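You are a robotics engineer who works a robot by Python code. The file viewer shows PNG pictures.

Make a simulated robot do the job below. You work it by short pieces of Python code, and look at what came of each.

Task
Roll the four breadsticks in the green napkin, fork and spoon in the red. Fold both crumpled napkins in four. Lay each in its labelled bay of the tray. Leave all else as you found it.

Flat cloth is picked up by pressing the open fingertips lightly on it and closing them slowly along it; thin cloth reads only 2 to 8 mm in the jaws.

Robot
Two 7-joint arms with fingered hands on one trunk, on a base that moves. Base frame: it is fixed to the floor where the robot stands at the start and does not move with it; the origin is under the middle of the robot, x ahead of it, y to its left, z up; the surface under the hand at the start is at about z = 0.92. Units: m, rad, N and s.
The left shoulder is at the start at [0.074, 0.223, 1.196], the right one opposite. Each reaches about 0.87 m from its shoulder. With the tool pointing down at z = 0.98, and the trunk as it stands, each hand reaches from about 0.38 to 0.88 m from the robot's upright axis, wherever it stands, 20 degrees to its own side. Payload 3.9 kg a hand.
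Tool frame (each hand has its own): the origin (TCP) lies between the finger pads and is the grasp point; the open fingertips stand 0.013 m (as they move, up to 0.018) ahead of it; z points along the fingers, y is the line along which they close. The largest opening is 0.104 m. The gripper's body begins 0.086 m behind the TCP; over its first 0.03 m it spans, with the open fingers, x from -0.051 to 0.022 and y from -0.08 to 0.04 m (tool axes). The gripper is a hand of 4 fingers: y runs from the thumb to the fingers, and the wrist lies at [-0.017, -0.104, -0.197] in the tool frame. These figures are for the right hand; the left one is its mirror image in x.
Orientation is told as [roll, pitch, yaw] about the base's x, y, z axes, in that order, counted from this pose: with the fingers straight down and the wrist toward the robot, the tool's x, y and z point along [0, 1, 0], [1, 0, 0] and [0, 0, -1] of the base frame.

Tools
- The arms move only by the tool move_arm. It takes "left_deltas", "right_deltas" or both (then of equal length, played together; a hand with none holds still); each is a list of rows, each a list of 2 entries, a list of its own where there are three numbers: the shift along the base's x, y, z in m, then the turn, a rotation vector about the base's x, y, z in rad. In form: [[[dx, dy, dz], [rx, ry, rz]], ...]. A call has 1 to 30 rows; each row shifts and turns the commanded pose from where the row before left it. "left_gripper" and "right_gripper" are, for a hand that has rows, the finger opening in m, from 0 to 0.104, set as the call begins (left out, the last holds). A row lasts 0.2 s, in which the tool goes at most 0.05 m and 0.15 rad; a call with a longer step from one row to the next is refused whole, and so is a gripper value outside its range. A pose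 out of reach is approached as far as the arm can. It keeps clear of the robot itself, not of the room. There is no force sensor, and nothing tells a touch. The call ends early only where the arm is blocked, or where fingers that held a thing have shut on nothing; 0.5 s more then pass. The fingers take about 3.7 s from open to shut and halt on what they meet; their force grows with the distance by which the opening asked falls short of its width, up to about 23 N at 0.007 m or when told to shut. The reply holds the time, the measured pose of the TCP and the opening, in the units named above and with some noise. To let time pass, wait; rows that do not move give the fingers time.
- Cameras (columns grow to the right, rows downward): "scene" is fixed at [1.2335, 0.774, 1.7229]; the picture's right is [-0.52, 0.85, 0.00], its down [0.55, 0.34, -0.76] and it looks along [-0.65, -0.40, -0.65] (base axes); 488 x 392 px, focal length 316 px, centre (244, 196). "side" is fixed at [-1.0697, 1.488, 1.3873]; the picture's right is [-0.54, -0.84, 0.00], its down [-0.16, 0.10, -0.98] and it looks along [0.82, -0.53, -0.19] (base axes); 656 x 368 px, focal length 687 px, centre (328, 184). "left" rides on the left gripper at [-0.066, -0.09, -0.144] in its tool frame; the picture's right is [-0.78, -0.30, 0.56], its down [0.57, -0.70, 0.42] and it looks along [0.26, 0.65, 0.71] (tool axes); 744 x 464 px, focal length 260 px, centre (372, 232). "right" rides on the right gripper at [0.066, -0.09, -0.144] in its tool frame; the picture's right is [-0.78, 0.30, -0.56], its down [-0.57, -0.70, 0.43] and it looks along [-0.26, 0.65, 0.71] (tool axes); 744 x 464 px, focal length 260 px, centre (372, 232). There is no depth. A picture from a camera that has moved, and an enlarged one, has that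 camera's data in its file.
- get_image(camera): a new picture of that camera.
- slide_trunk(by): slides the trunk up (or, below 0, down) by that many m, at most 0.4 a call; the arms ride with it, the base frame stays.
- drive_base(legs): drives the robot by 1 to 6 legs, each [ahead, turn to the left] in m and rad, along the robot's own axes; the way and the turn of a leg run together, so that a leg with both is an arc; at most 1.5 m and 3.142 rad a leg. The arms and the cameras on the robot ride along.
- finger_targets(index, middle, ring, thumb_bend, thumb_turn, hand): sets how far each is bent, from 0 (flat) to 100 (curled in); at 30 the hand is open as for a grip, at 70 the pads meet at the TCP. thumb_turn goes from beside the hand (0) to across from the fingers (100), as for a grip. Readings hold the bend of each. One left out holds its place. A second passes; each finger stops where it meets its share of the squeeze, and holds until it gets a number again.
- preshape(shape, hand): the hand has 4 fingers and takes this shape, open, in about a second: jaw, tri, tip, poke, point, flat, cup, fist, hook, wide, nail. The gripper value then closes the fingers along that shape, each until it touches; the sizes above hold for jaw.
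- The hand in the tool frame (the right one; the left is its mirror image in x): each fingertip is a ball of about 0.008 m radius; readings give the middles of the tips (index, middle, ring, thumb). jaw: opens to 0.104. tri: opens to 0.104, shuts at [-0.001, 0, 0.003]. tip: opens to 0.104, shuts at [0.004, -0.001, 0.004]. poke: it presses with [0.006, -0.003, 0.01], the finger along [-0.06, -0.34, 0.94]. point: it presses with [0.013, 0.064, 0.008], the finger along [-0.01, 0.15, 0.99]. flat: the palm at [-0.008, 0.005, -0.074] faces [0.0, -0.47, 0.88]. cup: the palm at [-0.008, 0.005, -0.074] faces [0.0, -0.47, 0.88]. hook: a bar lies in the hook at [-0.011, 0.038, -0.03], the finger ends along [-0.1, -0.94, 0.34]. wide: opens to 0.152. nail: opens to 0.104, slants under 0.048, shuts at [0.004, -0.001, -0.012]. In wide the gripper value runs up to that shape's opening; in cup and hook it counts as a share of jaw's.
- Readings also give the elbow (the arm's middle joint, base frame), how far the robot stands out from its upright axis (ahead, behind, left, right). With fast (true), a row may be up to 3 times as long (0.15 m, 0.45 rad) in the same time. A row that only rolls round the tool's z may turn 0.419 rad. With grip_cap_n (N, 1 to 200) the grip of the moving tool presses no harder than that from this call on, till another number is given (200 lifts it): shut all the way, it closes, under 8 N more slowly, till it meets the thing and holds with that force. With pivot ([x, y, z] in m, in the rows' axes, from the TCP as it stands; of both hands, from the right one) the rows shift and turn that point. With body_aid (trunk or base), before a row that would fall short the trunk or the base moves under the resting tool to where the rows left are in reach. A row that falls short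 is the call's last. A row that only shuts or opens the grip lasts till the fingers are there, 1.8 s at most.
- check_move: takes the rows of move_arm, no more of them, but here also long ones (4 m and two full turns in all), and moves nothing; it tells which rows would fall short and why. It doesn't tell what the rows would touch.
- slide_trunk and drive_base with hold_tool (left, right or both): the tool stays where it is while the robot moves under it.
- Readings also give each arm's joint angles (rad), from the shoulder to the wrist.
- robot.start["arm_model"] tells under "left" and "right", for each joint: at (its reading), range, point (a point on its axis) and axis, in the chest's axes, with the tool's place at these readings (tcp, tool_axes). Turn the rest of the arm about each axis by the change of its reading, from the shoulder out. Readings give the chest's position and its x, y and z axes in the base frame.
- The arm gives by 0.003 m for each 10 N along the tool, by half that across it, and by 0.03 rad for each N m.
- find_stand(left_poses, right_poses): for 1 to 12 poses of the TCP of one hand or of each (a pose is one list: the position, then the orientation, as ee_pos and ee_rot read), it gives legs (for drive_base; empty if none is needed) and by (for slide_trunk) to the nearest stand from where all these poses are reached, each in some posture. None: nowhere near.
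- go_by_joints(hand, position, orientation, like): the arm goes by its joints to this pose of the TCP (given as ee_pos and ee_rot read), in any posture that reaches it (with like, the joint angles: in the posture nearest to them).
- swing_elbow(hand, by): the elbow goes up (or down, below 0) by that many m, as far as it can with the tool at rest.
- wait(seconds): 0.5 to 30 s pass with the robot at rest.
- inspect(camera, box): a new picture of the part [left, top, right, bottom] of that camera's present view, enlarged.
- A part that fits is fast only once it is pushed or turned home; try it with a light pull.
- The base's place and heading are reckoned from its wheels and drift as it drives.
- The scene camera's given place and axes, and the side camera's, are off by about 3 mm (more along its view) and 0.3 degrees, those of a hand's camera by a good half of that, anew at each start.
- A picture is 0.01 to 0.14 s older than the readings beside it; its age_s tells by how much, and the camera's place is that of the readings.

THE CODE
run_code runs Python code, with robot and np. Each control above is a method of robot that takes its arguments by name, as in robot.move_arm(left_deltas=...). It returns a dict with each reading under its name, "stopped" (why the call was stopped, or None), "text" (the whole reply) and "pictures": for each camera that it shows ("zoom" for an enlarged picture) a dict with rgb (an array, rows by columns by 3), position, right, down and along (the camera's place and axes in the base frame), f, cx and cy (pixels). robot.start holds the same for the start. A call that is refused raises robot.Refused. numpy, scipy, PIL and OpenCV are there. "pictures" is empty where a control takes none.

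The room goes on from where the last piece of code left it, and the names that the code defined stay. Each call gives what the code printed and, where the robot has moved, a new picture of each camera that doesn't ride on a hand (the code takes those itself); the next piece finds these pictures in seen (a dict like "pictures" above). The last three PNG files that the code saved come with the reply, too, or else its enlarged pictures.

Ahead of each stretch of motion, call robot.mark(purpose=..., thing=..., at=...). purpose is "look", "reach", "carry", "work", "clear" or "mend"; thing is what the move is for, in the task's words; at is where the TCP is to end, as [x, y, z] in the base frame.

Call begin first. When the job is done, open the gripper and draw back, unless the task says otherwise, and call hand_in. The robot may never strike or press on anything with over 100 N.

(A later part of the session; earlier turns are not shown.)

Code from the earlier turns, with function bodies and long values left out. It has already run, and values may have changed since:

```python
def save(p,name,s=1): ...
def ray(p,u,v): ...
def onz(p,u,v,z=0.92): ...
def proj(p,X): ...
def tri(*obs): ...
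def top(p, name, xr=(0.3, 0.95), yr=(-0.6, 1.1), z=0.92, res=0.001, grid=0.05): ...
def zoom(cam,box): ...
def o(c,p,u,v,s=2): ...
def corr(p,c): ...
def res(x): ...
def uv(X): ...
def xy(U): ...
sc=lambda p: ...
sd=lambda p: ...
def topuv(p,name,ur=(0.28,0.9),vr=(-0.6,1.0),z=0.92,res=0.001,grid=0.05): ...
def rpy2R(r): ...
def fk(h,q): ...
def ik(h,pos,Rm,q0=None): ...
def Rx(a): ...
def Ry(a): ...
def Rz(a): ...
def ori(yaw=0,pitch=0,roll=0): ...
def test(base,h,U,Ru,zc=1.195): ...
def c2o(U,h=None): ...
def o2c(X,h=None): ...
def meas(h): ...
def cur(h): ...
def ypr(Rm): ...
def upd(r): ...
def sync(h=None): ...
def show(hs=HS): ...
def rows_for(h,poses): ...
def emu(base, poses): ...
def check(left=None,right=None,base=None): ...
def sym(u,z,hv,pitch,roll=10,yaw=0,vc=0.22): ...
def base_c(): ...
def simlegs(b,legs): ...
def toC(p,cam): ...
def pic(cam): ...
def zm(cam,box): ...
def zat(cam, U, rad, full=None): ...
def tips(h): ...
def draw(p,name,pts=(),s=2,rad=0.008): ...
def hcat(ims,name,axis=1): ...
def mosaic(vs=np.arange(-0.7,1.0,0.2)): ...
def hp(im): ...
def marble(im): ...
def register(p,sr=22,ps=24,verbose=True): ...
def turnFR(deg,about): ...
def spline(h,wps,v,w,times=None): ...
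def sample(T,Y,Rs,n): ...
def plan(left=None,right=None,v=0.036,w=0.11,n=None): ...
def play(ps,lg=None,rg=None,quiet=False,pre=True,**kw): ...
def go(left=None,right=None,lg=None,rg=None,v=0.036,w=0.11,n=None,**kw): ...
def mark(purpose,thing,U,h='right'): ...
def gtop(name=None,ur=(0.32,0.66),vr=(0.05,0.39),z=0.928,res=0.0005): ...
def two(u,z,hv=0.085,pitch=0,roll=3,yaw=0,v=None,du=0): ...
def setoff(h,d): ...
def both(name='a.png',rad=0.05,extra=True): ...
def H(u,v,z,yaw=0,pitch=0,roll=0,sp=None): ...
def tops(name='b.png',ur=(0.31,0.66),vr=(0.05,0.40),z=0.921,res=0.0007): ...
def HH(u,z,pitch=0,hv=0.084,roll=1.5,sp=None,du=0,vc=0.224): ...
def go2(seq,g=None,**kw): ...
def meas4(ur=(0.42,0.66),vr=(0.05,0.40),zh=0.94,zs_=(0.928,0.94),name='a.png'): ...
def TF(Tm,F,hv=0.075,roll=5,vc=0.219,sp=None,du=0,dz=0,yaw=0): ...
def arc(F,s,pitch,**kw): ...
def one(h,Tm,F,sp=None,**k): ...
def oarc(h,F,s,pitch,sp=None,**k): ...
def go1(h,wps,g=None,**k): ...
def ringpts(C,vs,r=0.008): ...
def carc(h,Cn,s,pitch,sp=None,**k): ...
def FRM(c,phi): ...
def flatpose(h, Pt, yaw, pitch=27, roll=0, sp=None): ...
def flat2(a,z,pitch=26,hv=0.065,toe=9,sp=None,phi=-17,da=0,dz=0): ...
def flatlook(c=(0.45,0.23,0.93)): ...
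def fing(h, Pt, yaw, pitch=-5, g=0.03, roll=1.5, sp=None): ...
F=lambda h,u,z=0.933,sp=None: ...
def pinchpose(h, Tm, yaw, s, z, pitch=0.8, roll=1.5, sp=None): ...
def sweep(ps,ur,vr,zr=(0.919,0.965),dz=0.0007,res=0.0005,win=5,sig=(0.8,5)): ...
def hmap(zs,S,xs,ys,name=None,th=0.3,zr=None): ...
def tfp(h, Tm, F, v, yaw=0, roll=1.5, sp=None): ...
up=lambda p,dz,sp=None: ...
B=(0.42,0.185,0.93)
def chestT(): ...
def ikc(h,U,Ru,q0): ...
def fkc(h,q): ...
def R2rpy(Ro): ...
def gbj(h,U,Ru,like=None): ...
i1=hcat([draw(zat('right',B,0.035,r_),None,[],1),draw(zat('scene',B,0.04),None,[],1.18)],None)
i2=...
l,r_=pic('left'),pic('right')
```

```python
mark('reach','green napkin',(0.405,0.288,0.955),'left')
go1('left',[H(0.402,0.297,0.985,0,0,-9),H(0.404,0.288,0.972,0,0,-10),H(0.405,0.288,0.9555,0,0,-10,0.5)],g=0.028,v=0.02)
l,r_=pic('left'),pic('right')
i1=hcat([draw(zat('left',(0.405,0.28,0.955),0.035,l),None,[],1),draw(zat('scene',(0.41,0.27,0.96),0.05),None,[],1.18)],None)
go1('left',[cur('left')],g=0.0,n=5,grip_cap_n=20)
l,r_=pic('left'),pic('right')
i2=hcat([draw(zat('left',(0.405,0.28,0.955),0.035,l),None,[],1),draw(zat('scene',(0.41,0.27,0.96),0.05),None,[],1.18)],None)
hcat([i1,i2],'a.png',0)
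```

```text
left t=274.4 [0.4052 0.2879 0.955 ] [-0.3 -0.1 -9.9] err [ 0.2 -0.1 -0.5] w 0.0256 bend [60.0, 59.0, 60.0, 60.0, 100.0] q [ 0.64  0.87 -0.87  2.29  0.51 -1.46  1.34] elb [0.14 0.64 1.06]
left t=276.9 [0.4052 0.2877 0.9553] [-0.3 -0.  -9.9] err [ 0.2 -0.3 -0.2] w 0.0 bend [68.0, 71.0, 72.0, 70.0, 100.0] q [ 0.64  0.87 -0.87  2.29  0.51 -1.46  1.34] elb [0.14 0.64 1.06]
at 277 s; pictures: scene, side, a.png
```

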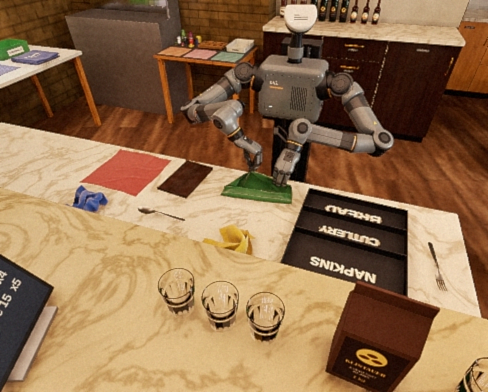

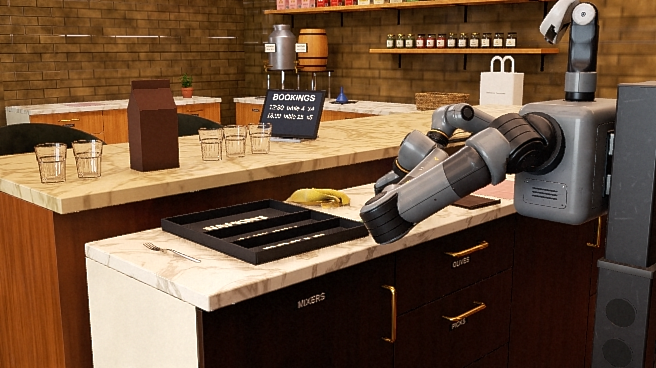

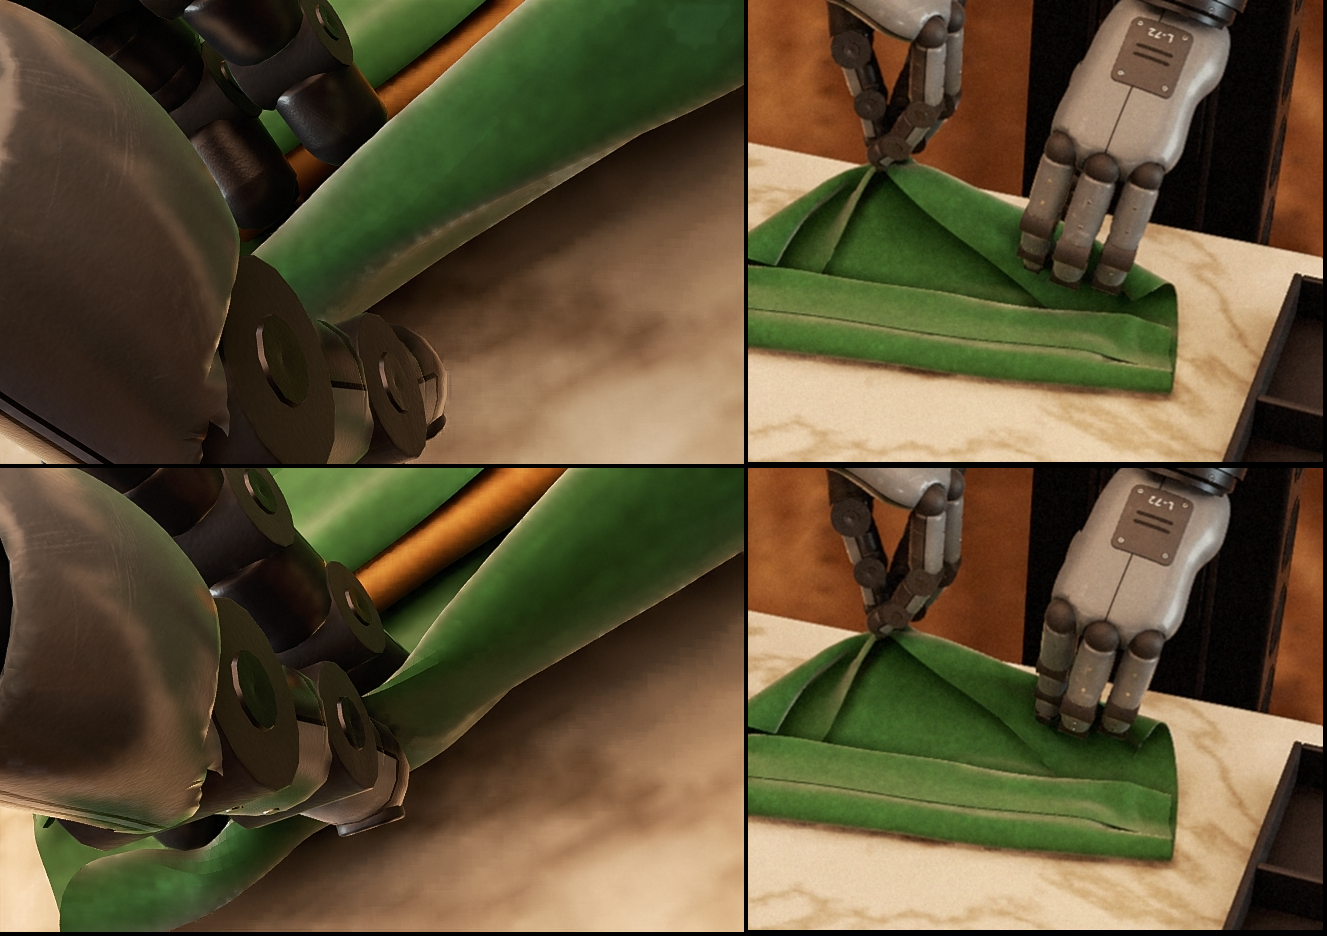

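```python
mark('mend','green napkin',(0.418,0.178,0.952),'right')
go([H(0.398,0.290,0.958,2,0,-8),H(0.392,0.291,0.958,3,0,-7)],[H(0.402,0.178,0.975,97,1,-8),H(0.418,0.177,0.952,100,1,-9)],v=0.014)
l,r_=pic('left'),pic('right')
hcat([hcat([draw(l,None,[],1),draw(r_,None,[],1)],None),hcat([draw(zat('scene',(0.41,0.22,0.95),0.10),None,[],1.5),draw(zat('right',(0.41,0.13,0.94),0.05,r_),None,[],1)],None)],'a.png',0)
```

```text
left t=278.5 [0.3927 0.2907 0.9579] [ 2.8 -0.1 -7.2] err [ 0.7 -0.3 -0.1] w 0.0 bend [68.0, 71.0, 72.0, 70.0, 100.0] q [ 0.66  0.86 -0.9   2.32  0.47 -1.56  1.39] elb [0.15 0.64 1.06]
right t=278.5 [0.4177 0.1772 0.9515] [100.    1.   -9.1] err [-0.3  0.2 -0.5] w 0.0 bend [71.0, 71.0, 72.0, 70.0, 100.0] q [ 0.74  0.81 -0.64  1.97  1.5  -1.31 -0.77] elb [ 0.17 -0.16  1.07]
at 278 s; pictures: scene, side, a.png
```

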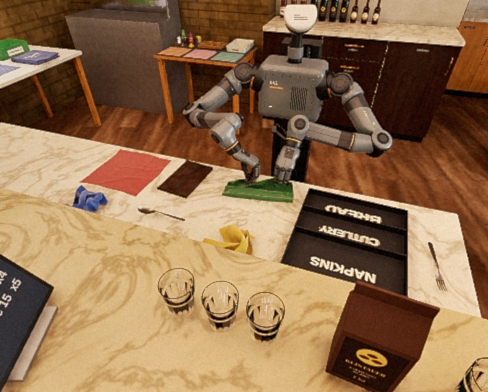

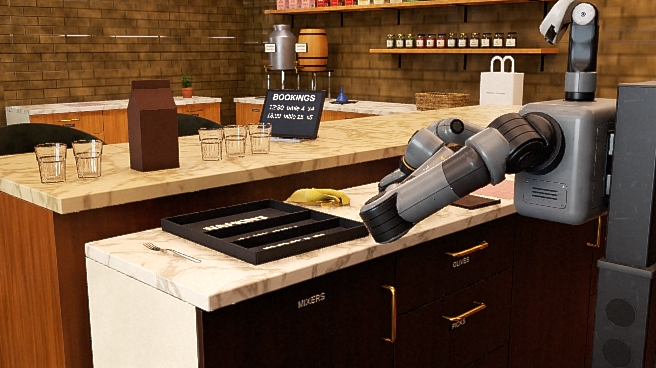

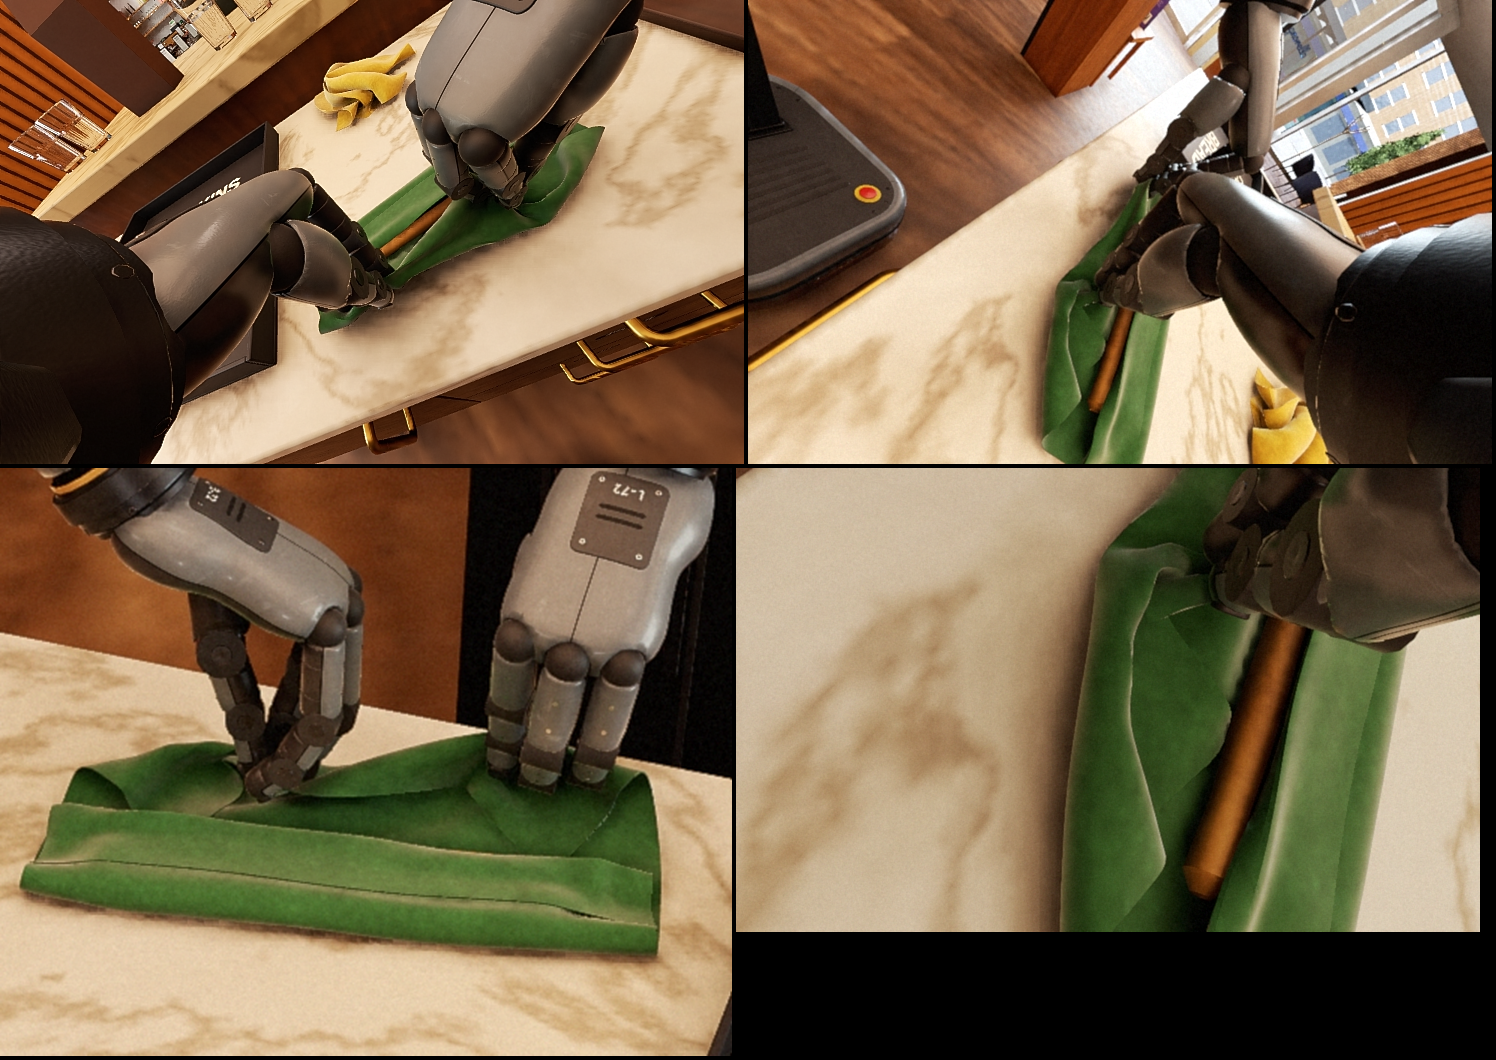

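```python
mark('reach','green napkin',(0.41,0.13,0.98),'right')
go1('right',[H(0.418,0.174,0.953,100,1,-9)],g=0.02,n=2,quiet=True)
go1('right',[H(0.416,0.168,0.978,92,1,-8),H(0.412,0.14,0.987,45,0,-1),H(0.412,0.125,0.985,12,0,3)],g=0.028,v=0.03,w=0.14)
l,r_=pic('left'),pic('right')
x=register(r_)
hcat([hcat([draw(l,None,[],1),draw(r_,None,[],1)],None),hcat([draw(zat('scene',(0.41,0.22,0.95),0.10),None,[],1.5),draw(zat('left',(0.41,0.14,0.94),0.05,l),None,[],1)],None)],'a.png',0)
meas4(ur=(0.34,0.52),vr=(0.06,0.38),zh=0.94,zs_=(0.93,0.945),name='b.png')
```

```text
right t=282.5 [0.4116 0.1247 0.9851] [11.8  0.1  3.2] err [-0.4 -0.3  0.1] w 0.0289 bend [59.0, 59.0, 59.0, 59.0, 100.0] q [ 0.57  0.89 -0.65  2.32  0.65 -1.51  0.97] elb [ 0.13 -0.19  1.05]
n 34 span [0.38 0.05] [0.73 0.37] median shift mm [-3.4 -1.3] cam mm [-0.8 -2.8 -0.4] rot deg [-0.02  0.06  0.32] rms 0.16
at 284 s; pictures: scene, side, a.png, b.png
```

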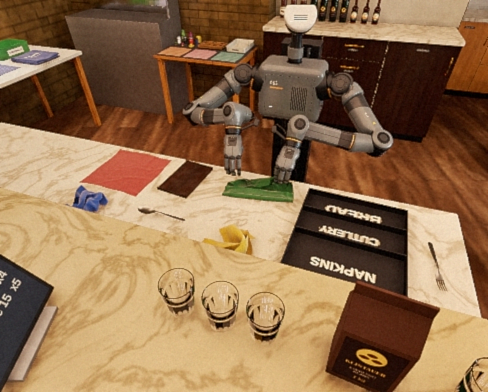

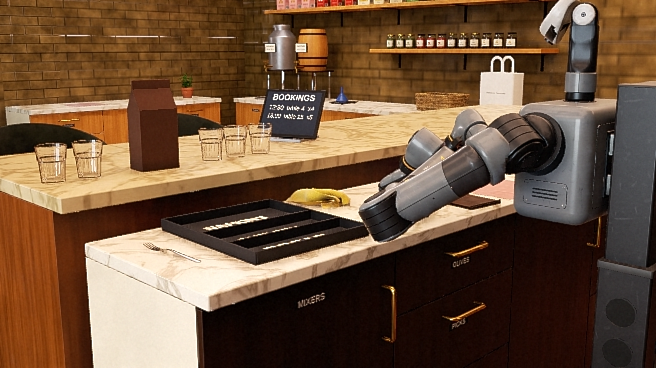

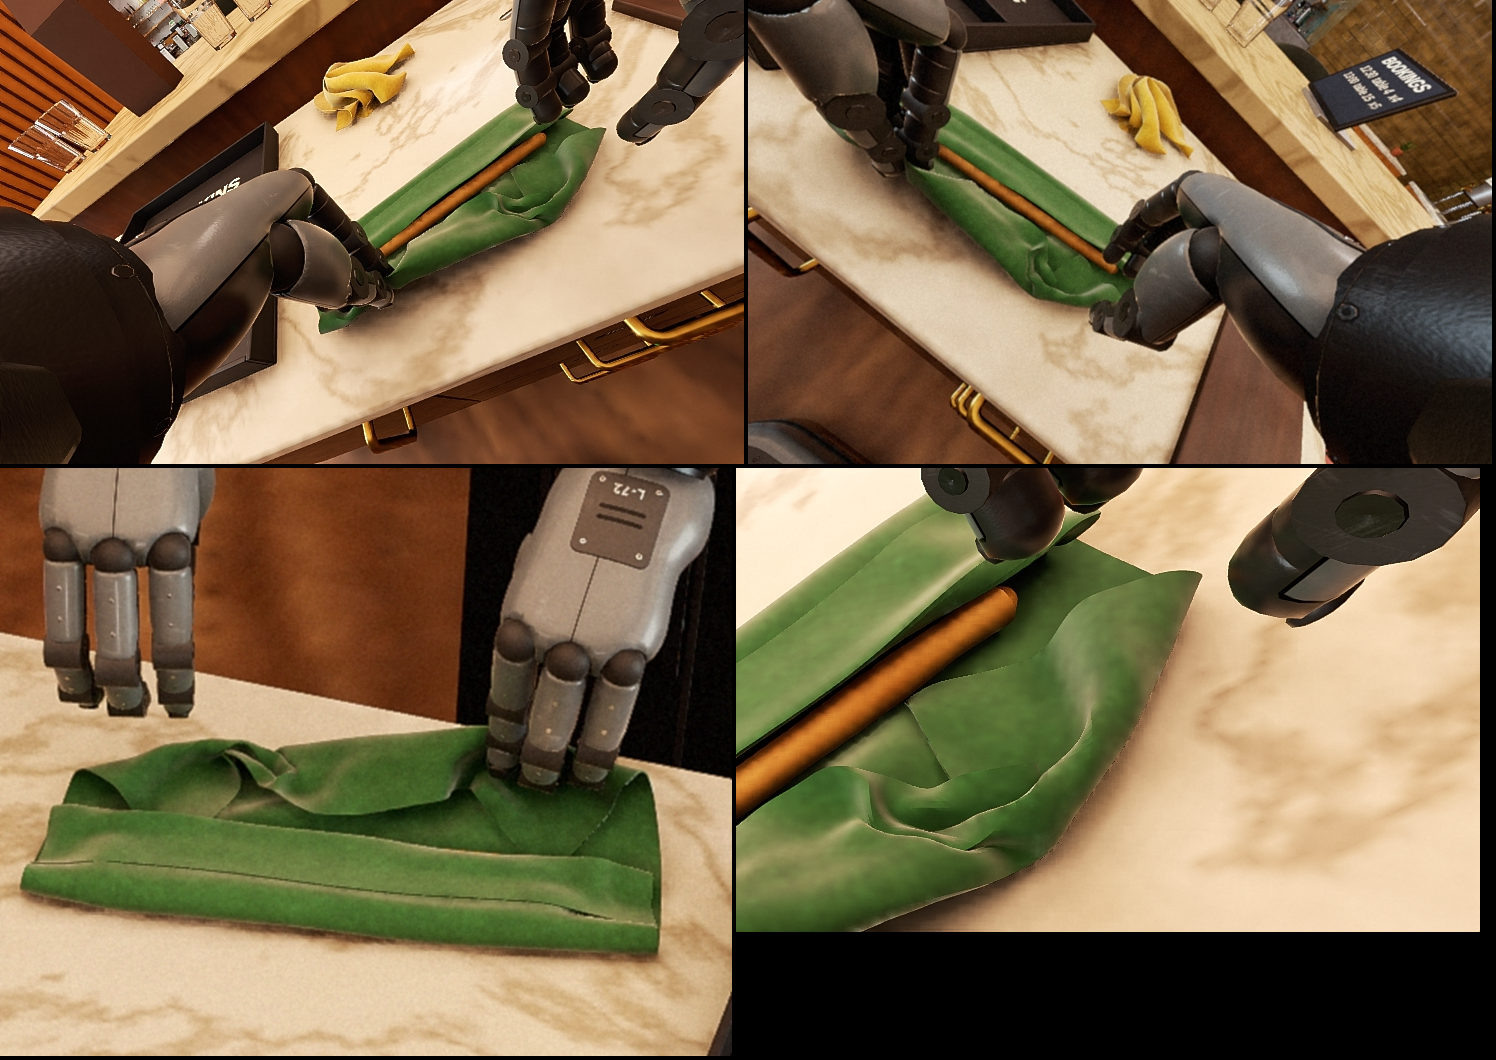

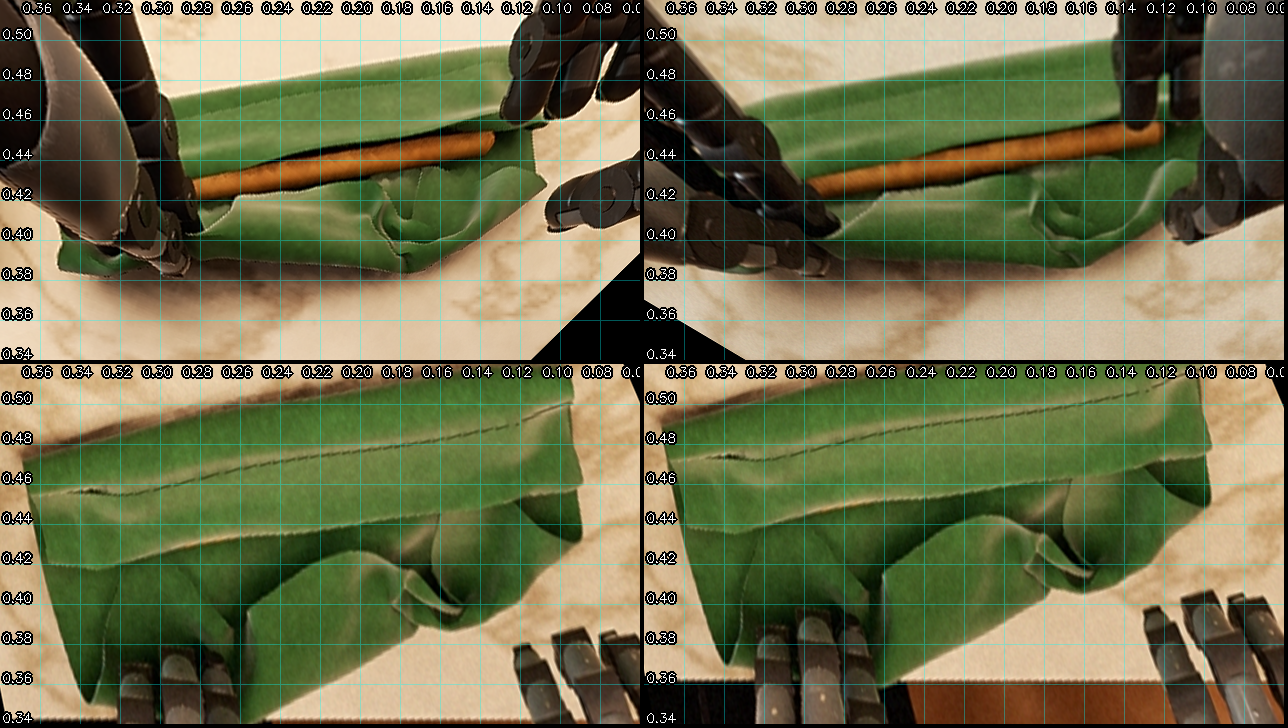

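```python
setoff('right',(-0.002,-0.002,0))
mark('reach','green napkin',(0.414,0.130,0.936),'right')
go1('right',[H(0.413,0.130,0.957,22,2,2),H(0.413,0.130,0.9355,22,2,2,0.4)],g=0.025,v=0.022)
l,r_=pic('left'),pic('right')
i1=hcat([draw(zat('left',(0.415,0.13,0.94),0.035,l),None,[],1),draw(zat('scene',(0.415,0.15,0.945),0.05),None,[],1.18)],None)
go1('right',[H(0.415,0.131,0.9355,22,2,2)],g=0.0,n=5,grip_cap_n=20)
l,r_=pic('left'),pic('right')
i2=hcat([draw(zat('left',(0.415,0.13,0.94),0.035,l),None,[],1),draw(zat('scene',(0.415,0.15,0.945),0.05),None,[],1.18)],None)
hcat([i1,i2],'a.png',0)
```

```text
right t=285.0 [0.4132 0.1299 0.9352] [22.2  2.1  1.9] err [ 0.2 -0.1 -0.3] w 0.0256 bend [61.0, 60.0, 60.0, 60.0, 100.0] q [ 0.49  0.9  -0.72  2.26  0.59 -1.29  0.79] elb [ 0.11 -0.19  1.04]
right t=288.3 [0.4157 0.1307 0.9351] [22.1  2.1  2. ] err [ 0.7 -0.3 -0.4] w 0.0 bend [69.0, 71.0, 72.0, 70.0, 100.0] q [ 0.5   0.9  -0.72  2.26  0.59 -1.29  0.79] elb [ 0.11 -0.19  1.04]
at 289 s; pictures: scene, side, a.png
```

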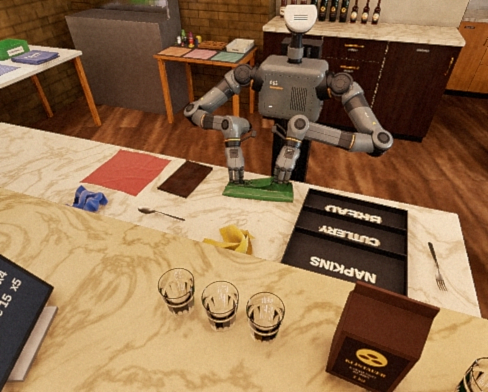

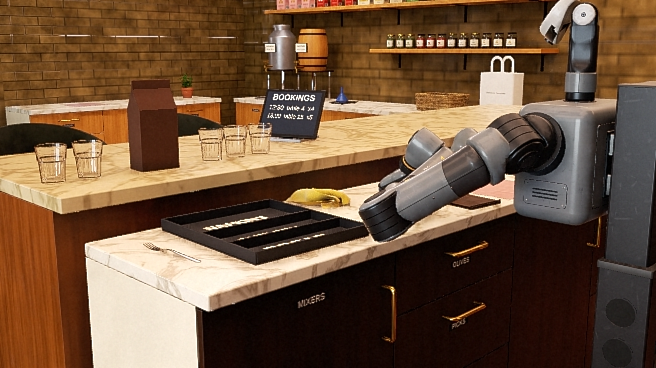

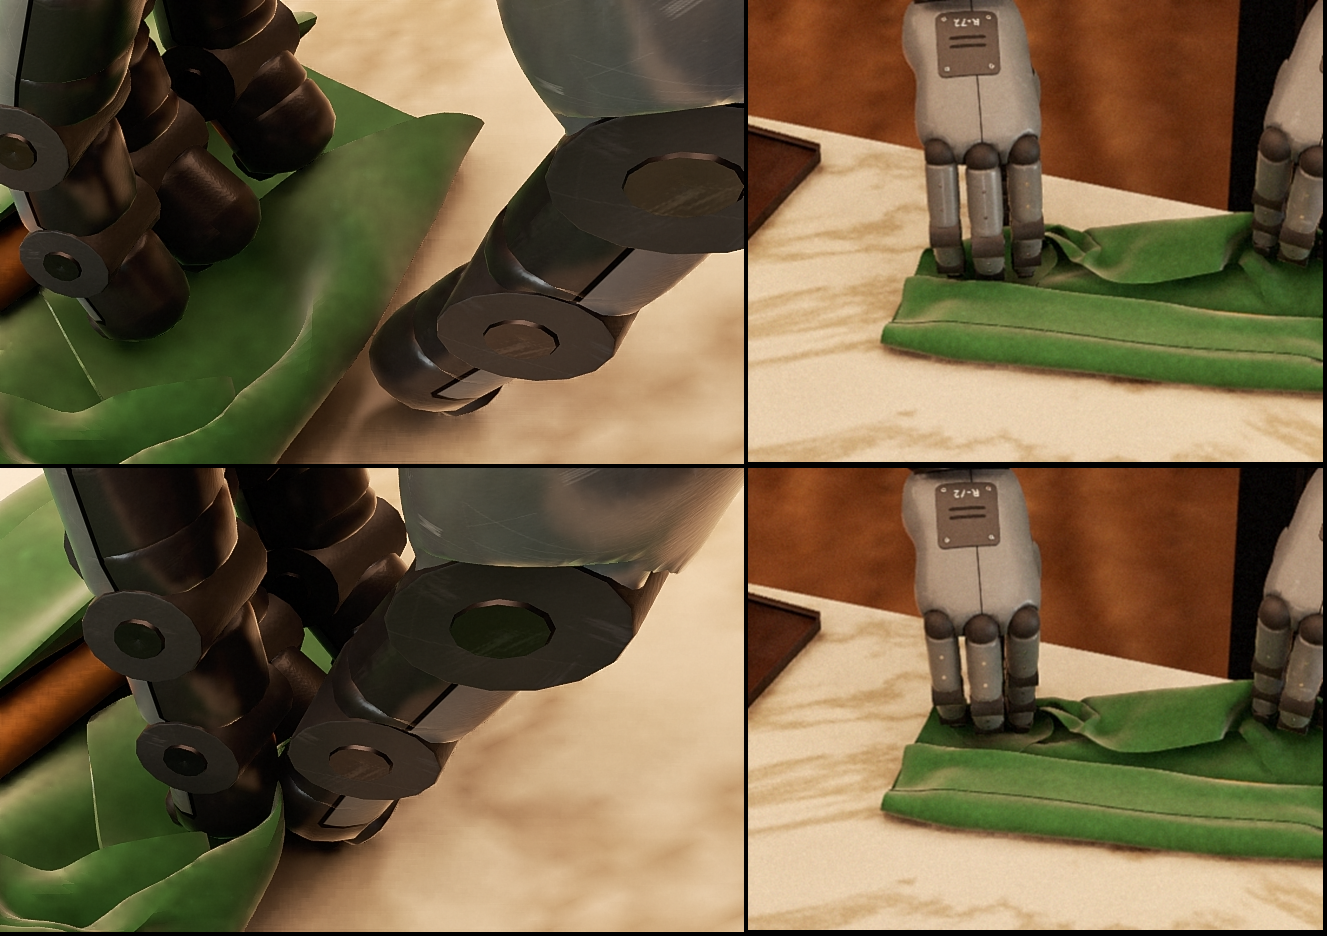

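```python
mark('work','green napkin',(0.44,0.128,0.986),'right')
go([H(0.398,0.293,0.972,6,4,-6),H(0.412,0.295,0.995,8,8,-5)],[H(0.424,0.129,0.962,14,4,3),H(0.438,0.128,0.986,10,8,4)],v=0.01)
l,r_=pic('left'),pic('right')
hcat([hcat([draw(l,None,[],1),draw(r_,None,[],1)],None),hcat([draw(zat('scene',(0.45,0.22,0.96),0.10),None,[],1.5),draw(zat('side',(0.45,0.3,0.95),0.06),None,[],1.1)],None)],'a.png',0)
```

```text
left t=290.4 [0.4125 0.2948 0.9946] [ 7.9  8.1 -4.8] err [ 0.5 -0.2 -0.4] w 0.0 bend [68.0, 71.0, 72.0, 70.0, 100.0] q [ 0.74  0.84 -0.93  2.32  0.35 -1.66  1.46] elb [0.17 0.63 1.07]
right t=290.4 [0.438  0.1281 0.986 ] [10.   7.9  3.9] err [ 0.   0.1 -0. ] w 0.0 bend [69.0, 71.0, 72.0, 70.0, 100.0] q [ 0.54  0.85 -0.67  2.28  0.47 -1.4   0.98] elb [ 0.13 -0.18  1.04]
at 291 s; pictures: scene, side, a.png
```

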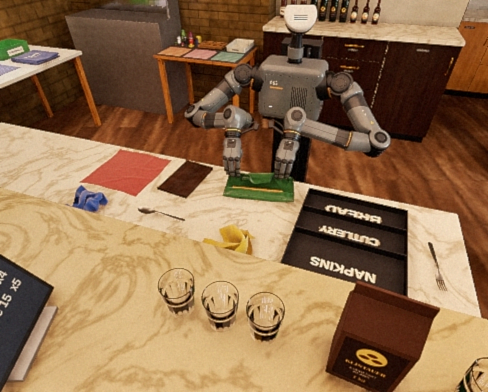

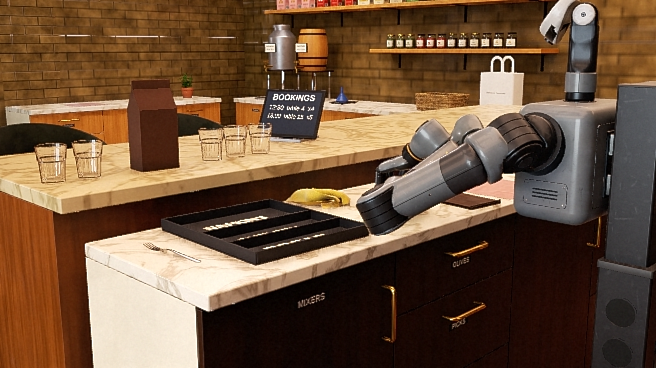

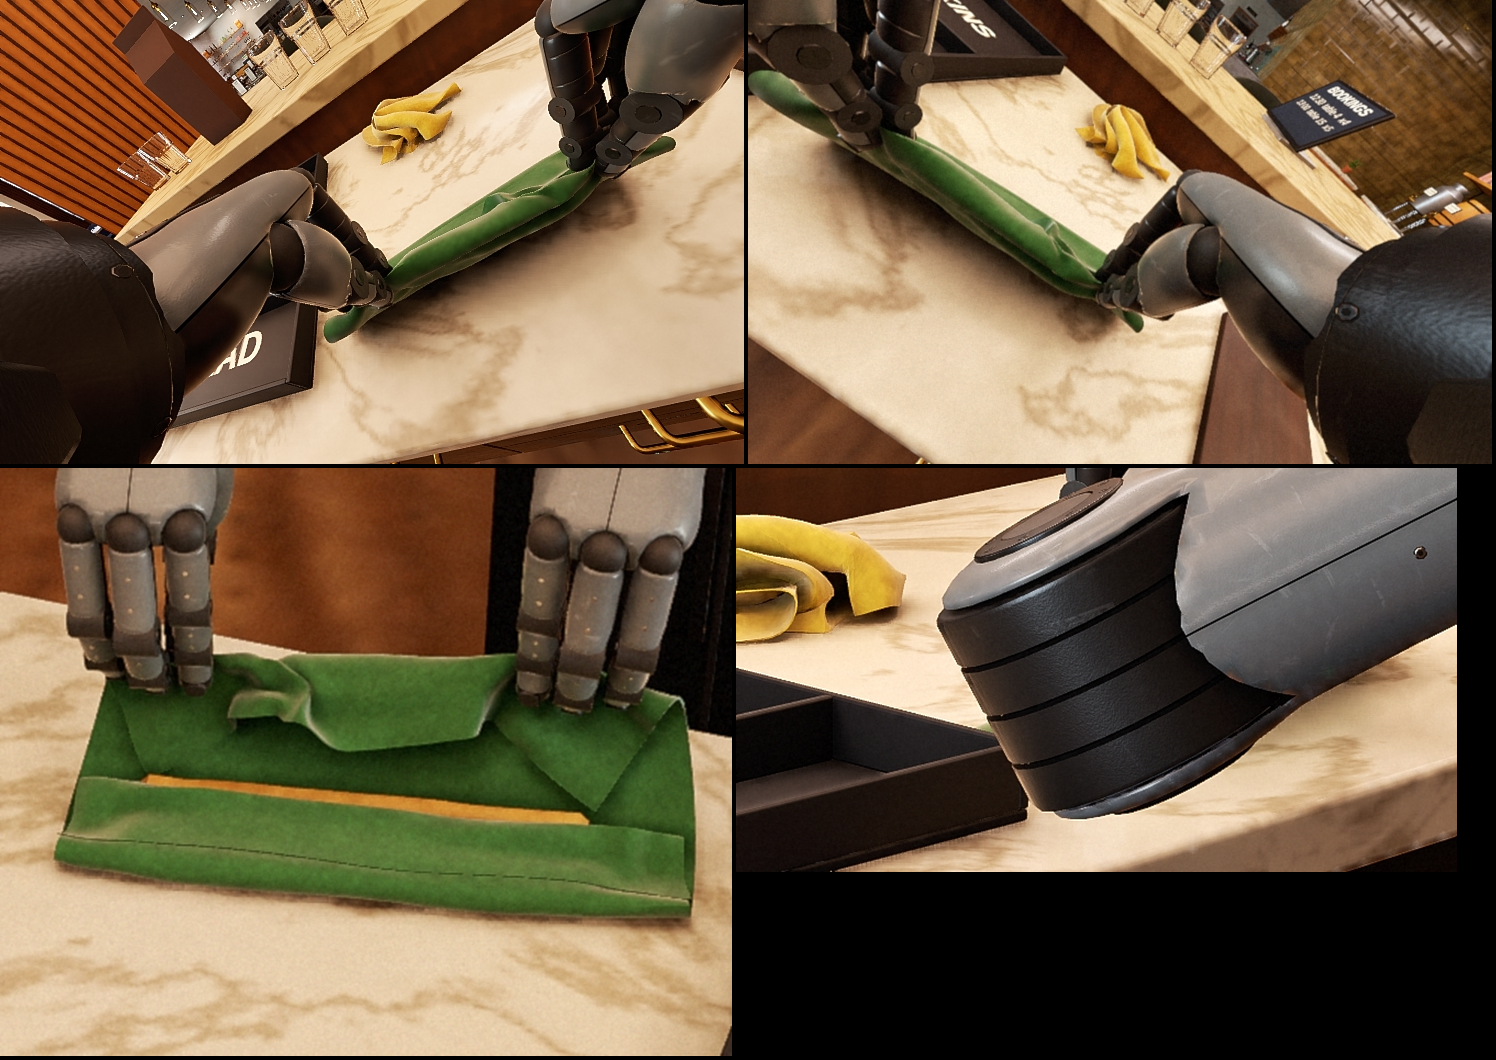

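```python
def sc(U=(0.47,0.22,0.96),rad=0.10,s=1.5,name=None): return draw(zat('scene',U,rad),name,[],s)
go([H(0.424,0.296,1.007,8,8,-5)],[H(0.450,0.129,0.999,9,8,4)],v=0.006)
i1=sc()
hcat([i1,top(zat('scene',(0.47,0.22,0.95),0.13),None,(0.40,0.58),(0.07,0.39),0.925,0.0005,0.02)],'a.png')
```

```text
left t=294.9 [0.4242 0.2959 1.0068] [ 7.9  8.  -4.9] err [ 0.2 -0.1 -0.2] w 0.0 bend [68.0, 71.0, 72.0, 70.0, 100.0] q [ 0.78  0.83 -0.9   2.29  0.39 -1.67  1.44] elb [0.17 0.62 1.07]
right t=294.9 [0.4502 0.1288 0.9986] [9.2 7.8 4. ] err [ 0.2 -0.2 -0.4] w 0.0 bend [69.0, 71.0, 72.0, 70.0, 100.0] q [ 0.59  0.83 -0.66  2.24  0.5  -1.43  0.98] elb [ 0.14 -0.18  1.04]
at 295 s; pictures: scene, side, a.png
```

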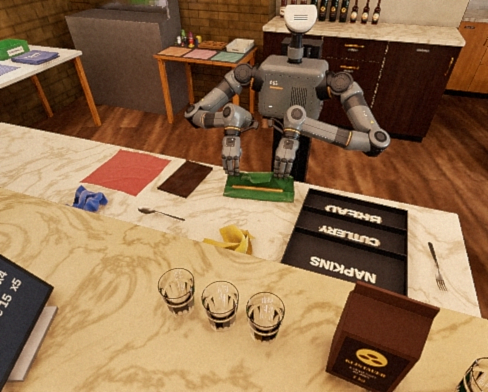

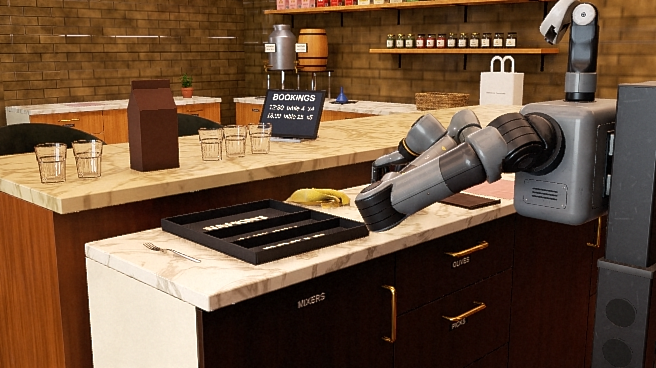

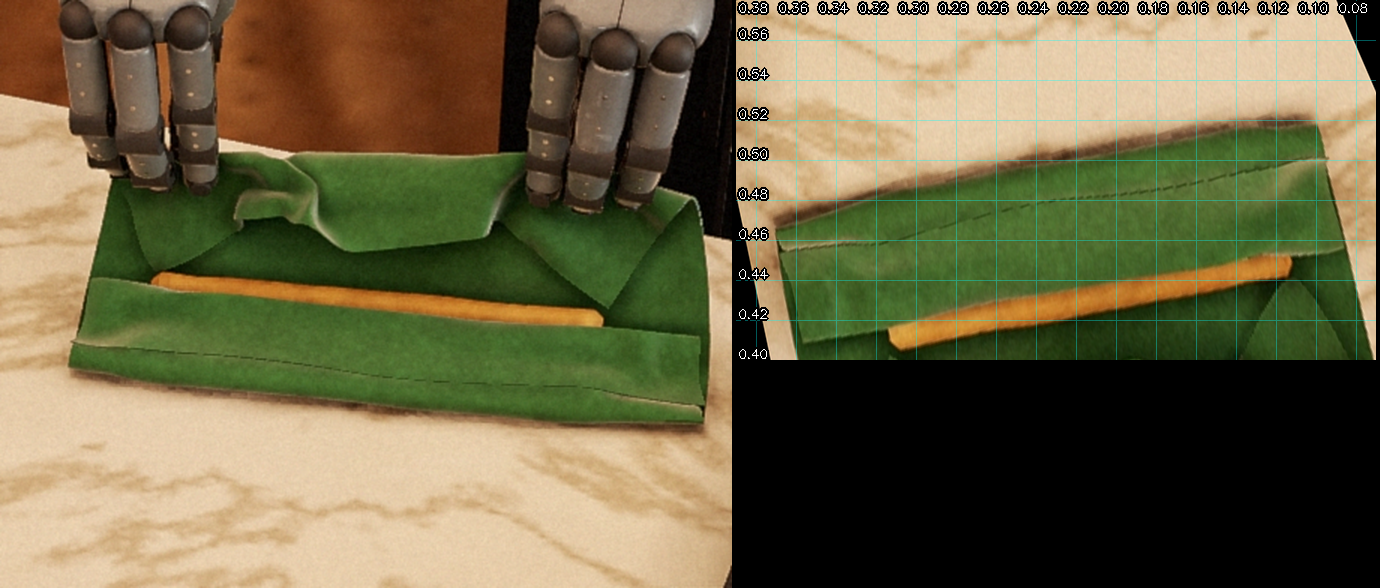

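```python
go([H(0.443,0.298,1.016,8,8,-5)],[H(0.468,0.131,1.008,9,8,4)],v=0.006)
i1=sc()
hcat([i1,top(zat('scene',(0.47,0.22,0.95),0.13),None,(0.40,0.58),(0.07,0.39),0.925,0.0005,0.02)],'a.png')
draw(zat('side',(0.47,0.33,0.95),0.04),'b.png',[],1.3);
```

```text
left t=296.6 [0.4429 0.2979 1.0157] [ 7.9  8.  -5. ] err [-0.1 -0.1 -0.3] w 0.0 bend [68.0, 71.0, 72.0, 70.0, 100.0] q [ 0.8   0.82 -0.88  2.24  0.43 -1.65  1.4 ] elb [0.18 0.62 1.08]
right t=296.6 [0.4677 0.131  1.0079] [9.2 7.8 4. ] err [-0.3  0.  -0.1] w 0.0 bend [69.0, 71.0, 72.0, 70.0, 100.0] q [ 0.64  0.81 -0.66  2.18  0.53 -1.43  0.96] elb [ 0.15 -0.17  1.05]
at 297 s; pictures: scene, side, a.png, b.png
```

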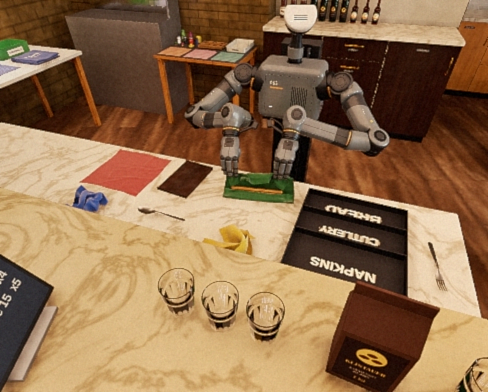

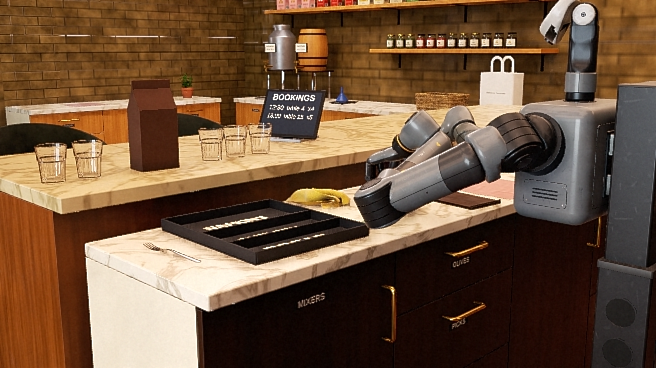

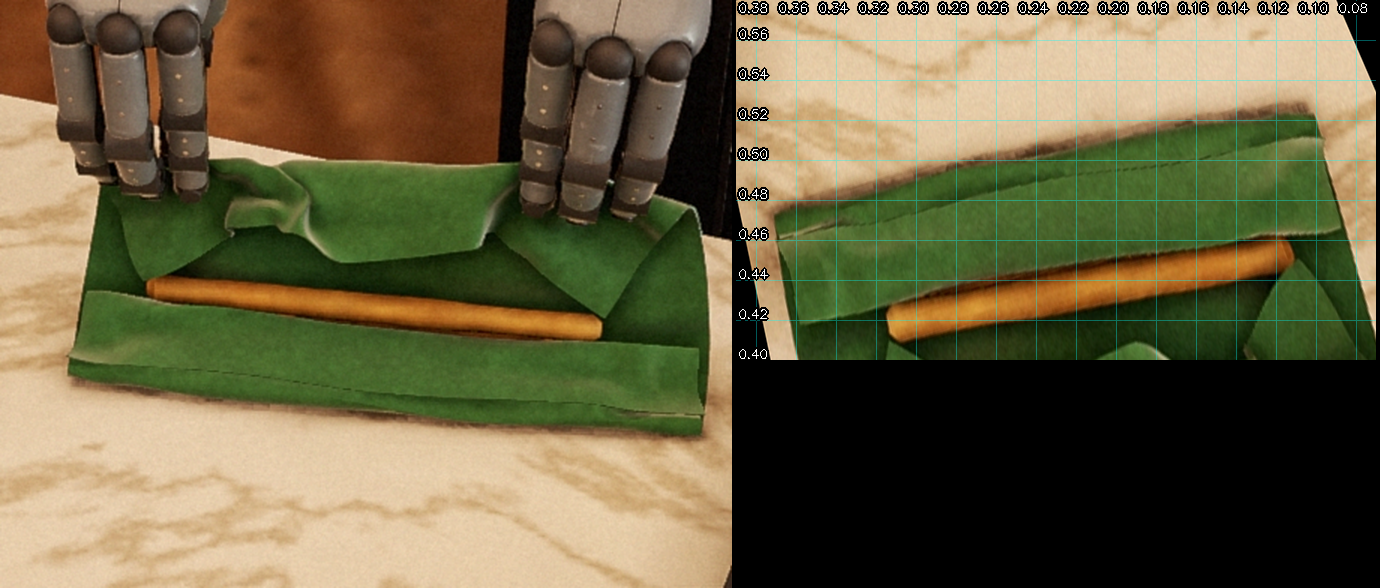

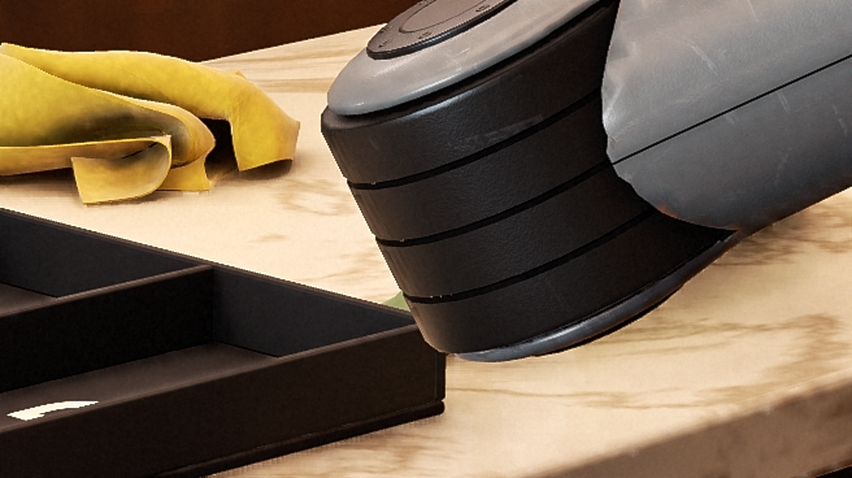

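```python
mark('mend','green napkin',(0.405,0.125,0.947),'right')
go([H(0.418,0.295,1.000,8,6,-5),H(0.392,0.292,0.972,8,3,-5),H(0.378,0.291,0.946,8,0,-5)],[H(0.444,0.128,0.992,9,6,4),H(0.420,0.125,0.968,9,3,4),H(0.408,0.123,0.946,9,0,4)],v=0.012)
both()
meas4(ur=(0.34,0.54),vr=(0.06,0.38),zh=0.935,zs_=(0.925,0.94),name='c.png')
```

```text
left t=299.9 [0.3778 0.2912 0.9456] [ 7.7  0.1 -4.8] err [-0.2  0.2 -0.4] w 0.0 bend [68.0, 71.0, 72.0, 70.0, 100.0] q [ 0.66  0.82 -0.97  2.34  0.39 -1.67  1.48] elb [0.15 0.63 1.05]
right t=299.9 [0.4077 0.1234 0.9453] [ 9.1 -0.   4. ] err [-0.3  0.4 -0.7] w 0.0 bend [69.0, 71.0, 72.0, 70.0, 100.0] q [ 0.5   0.86 -0.71  2.29  0.52 -1.45  1.01] elb [ 0.12 -0.18  1.03]
at 302 s; pictures: scene, side, a.png, b.png, c.png
```

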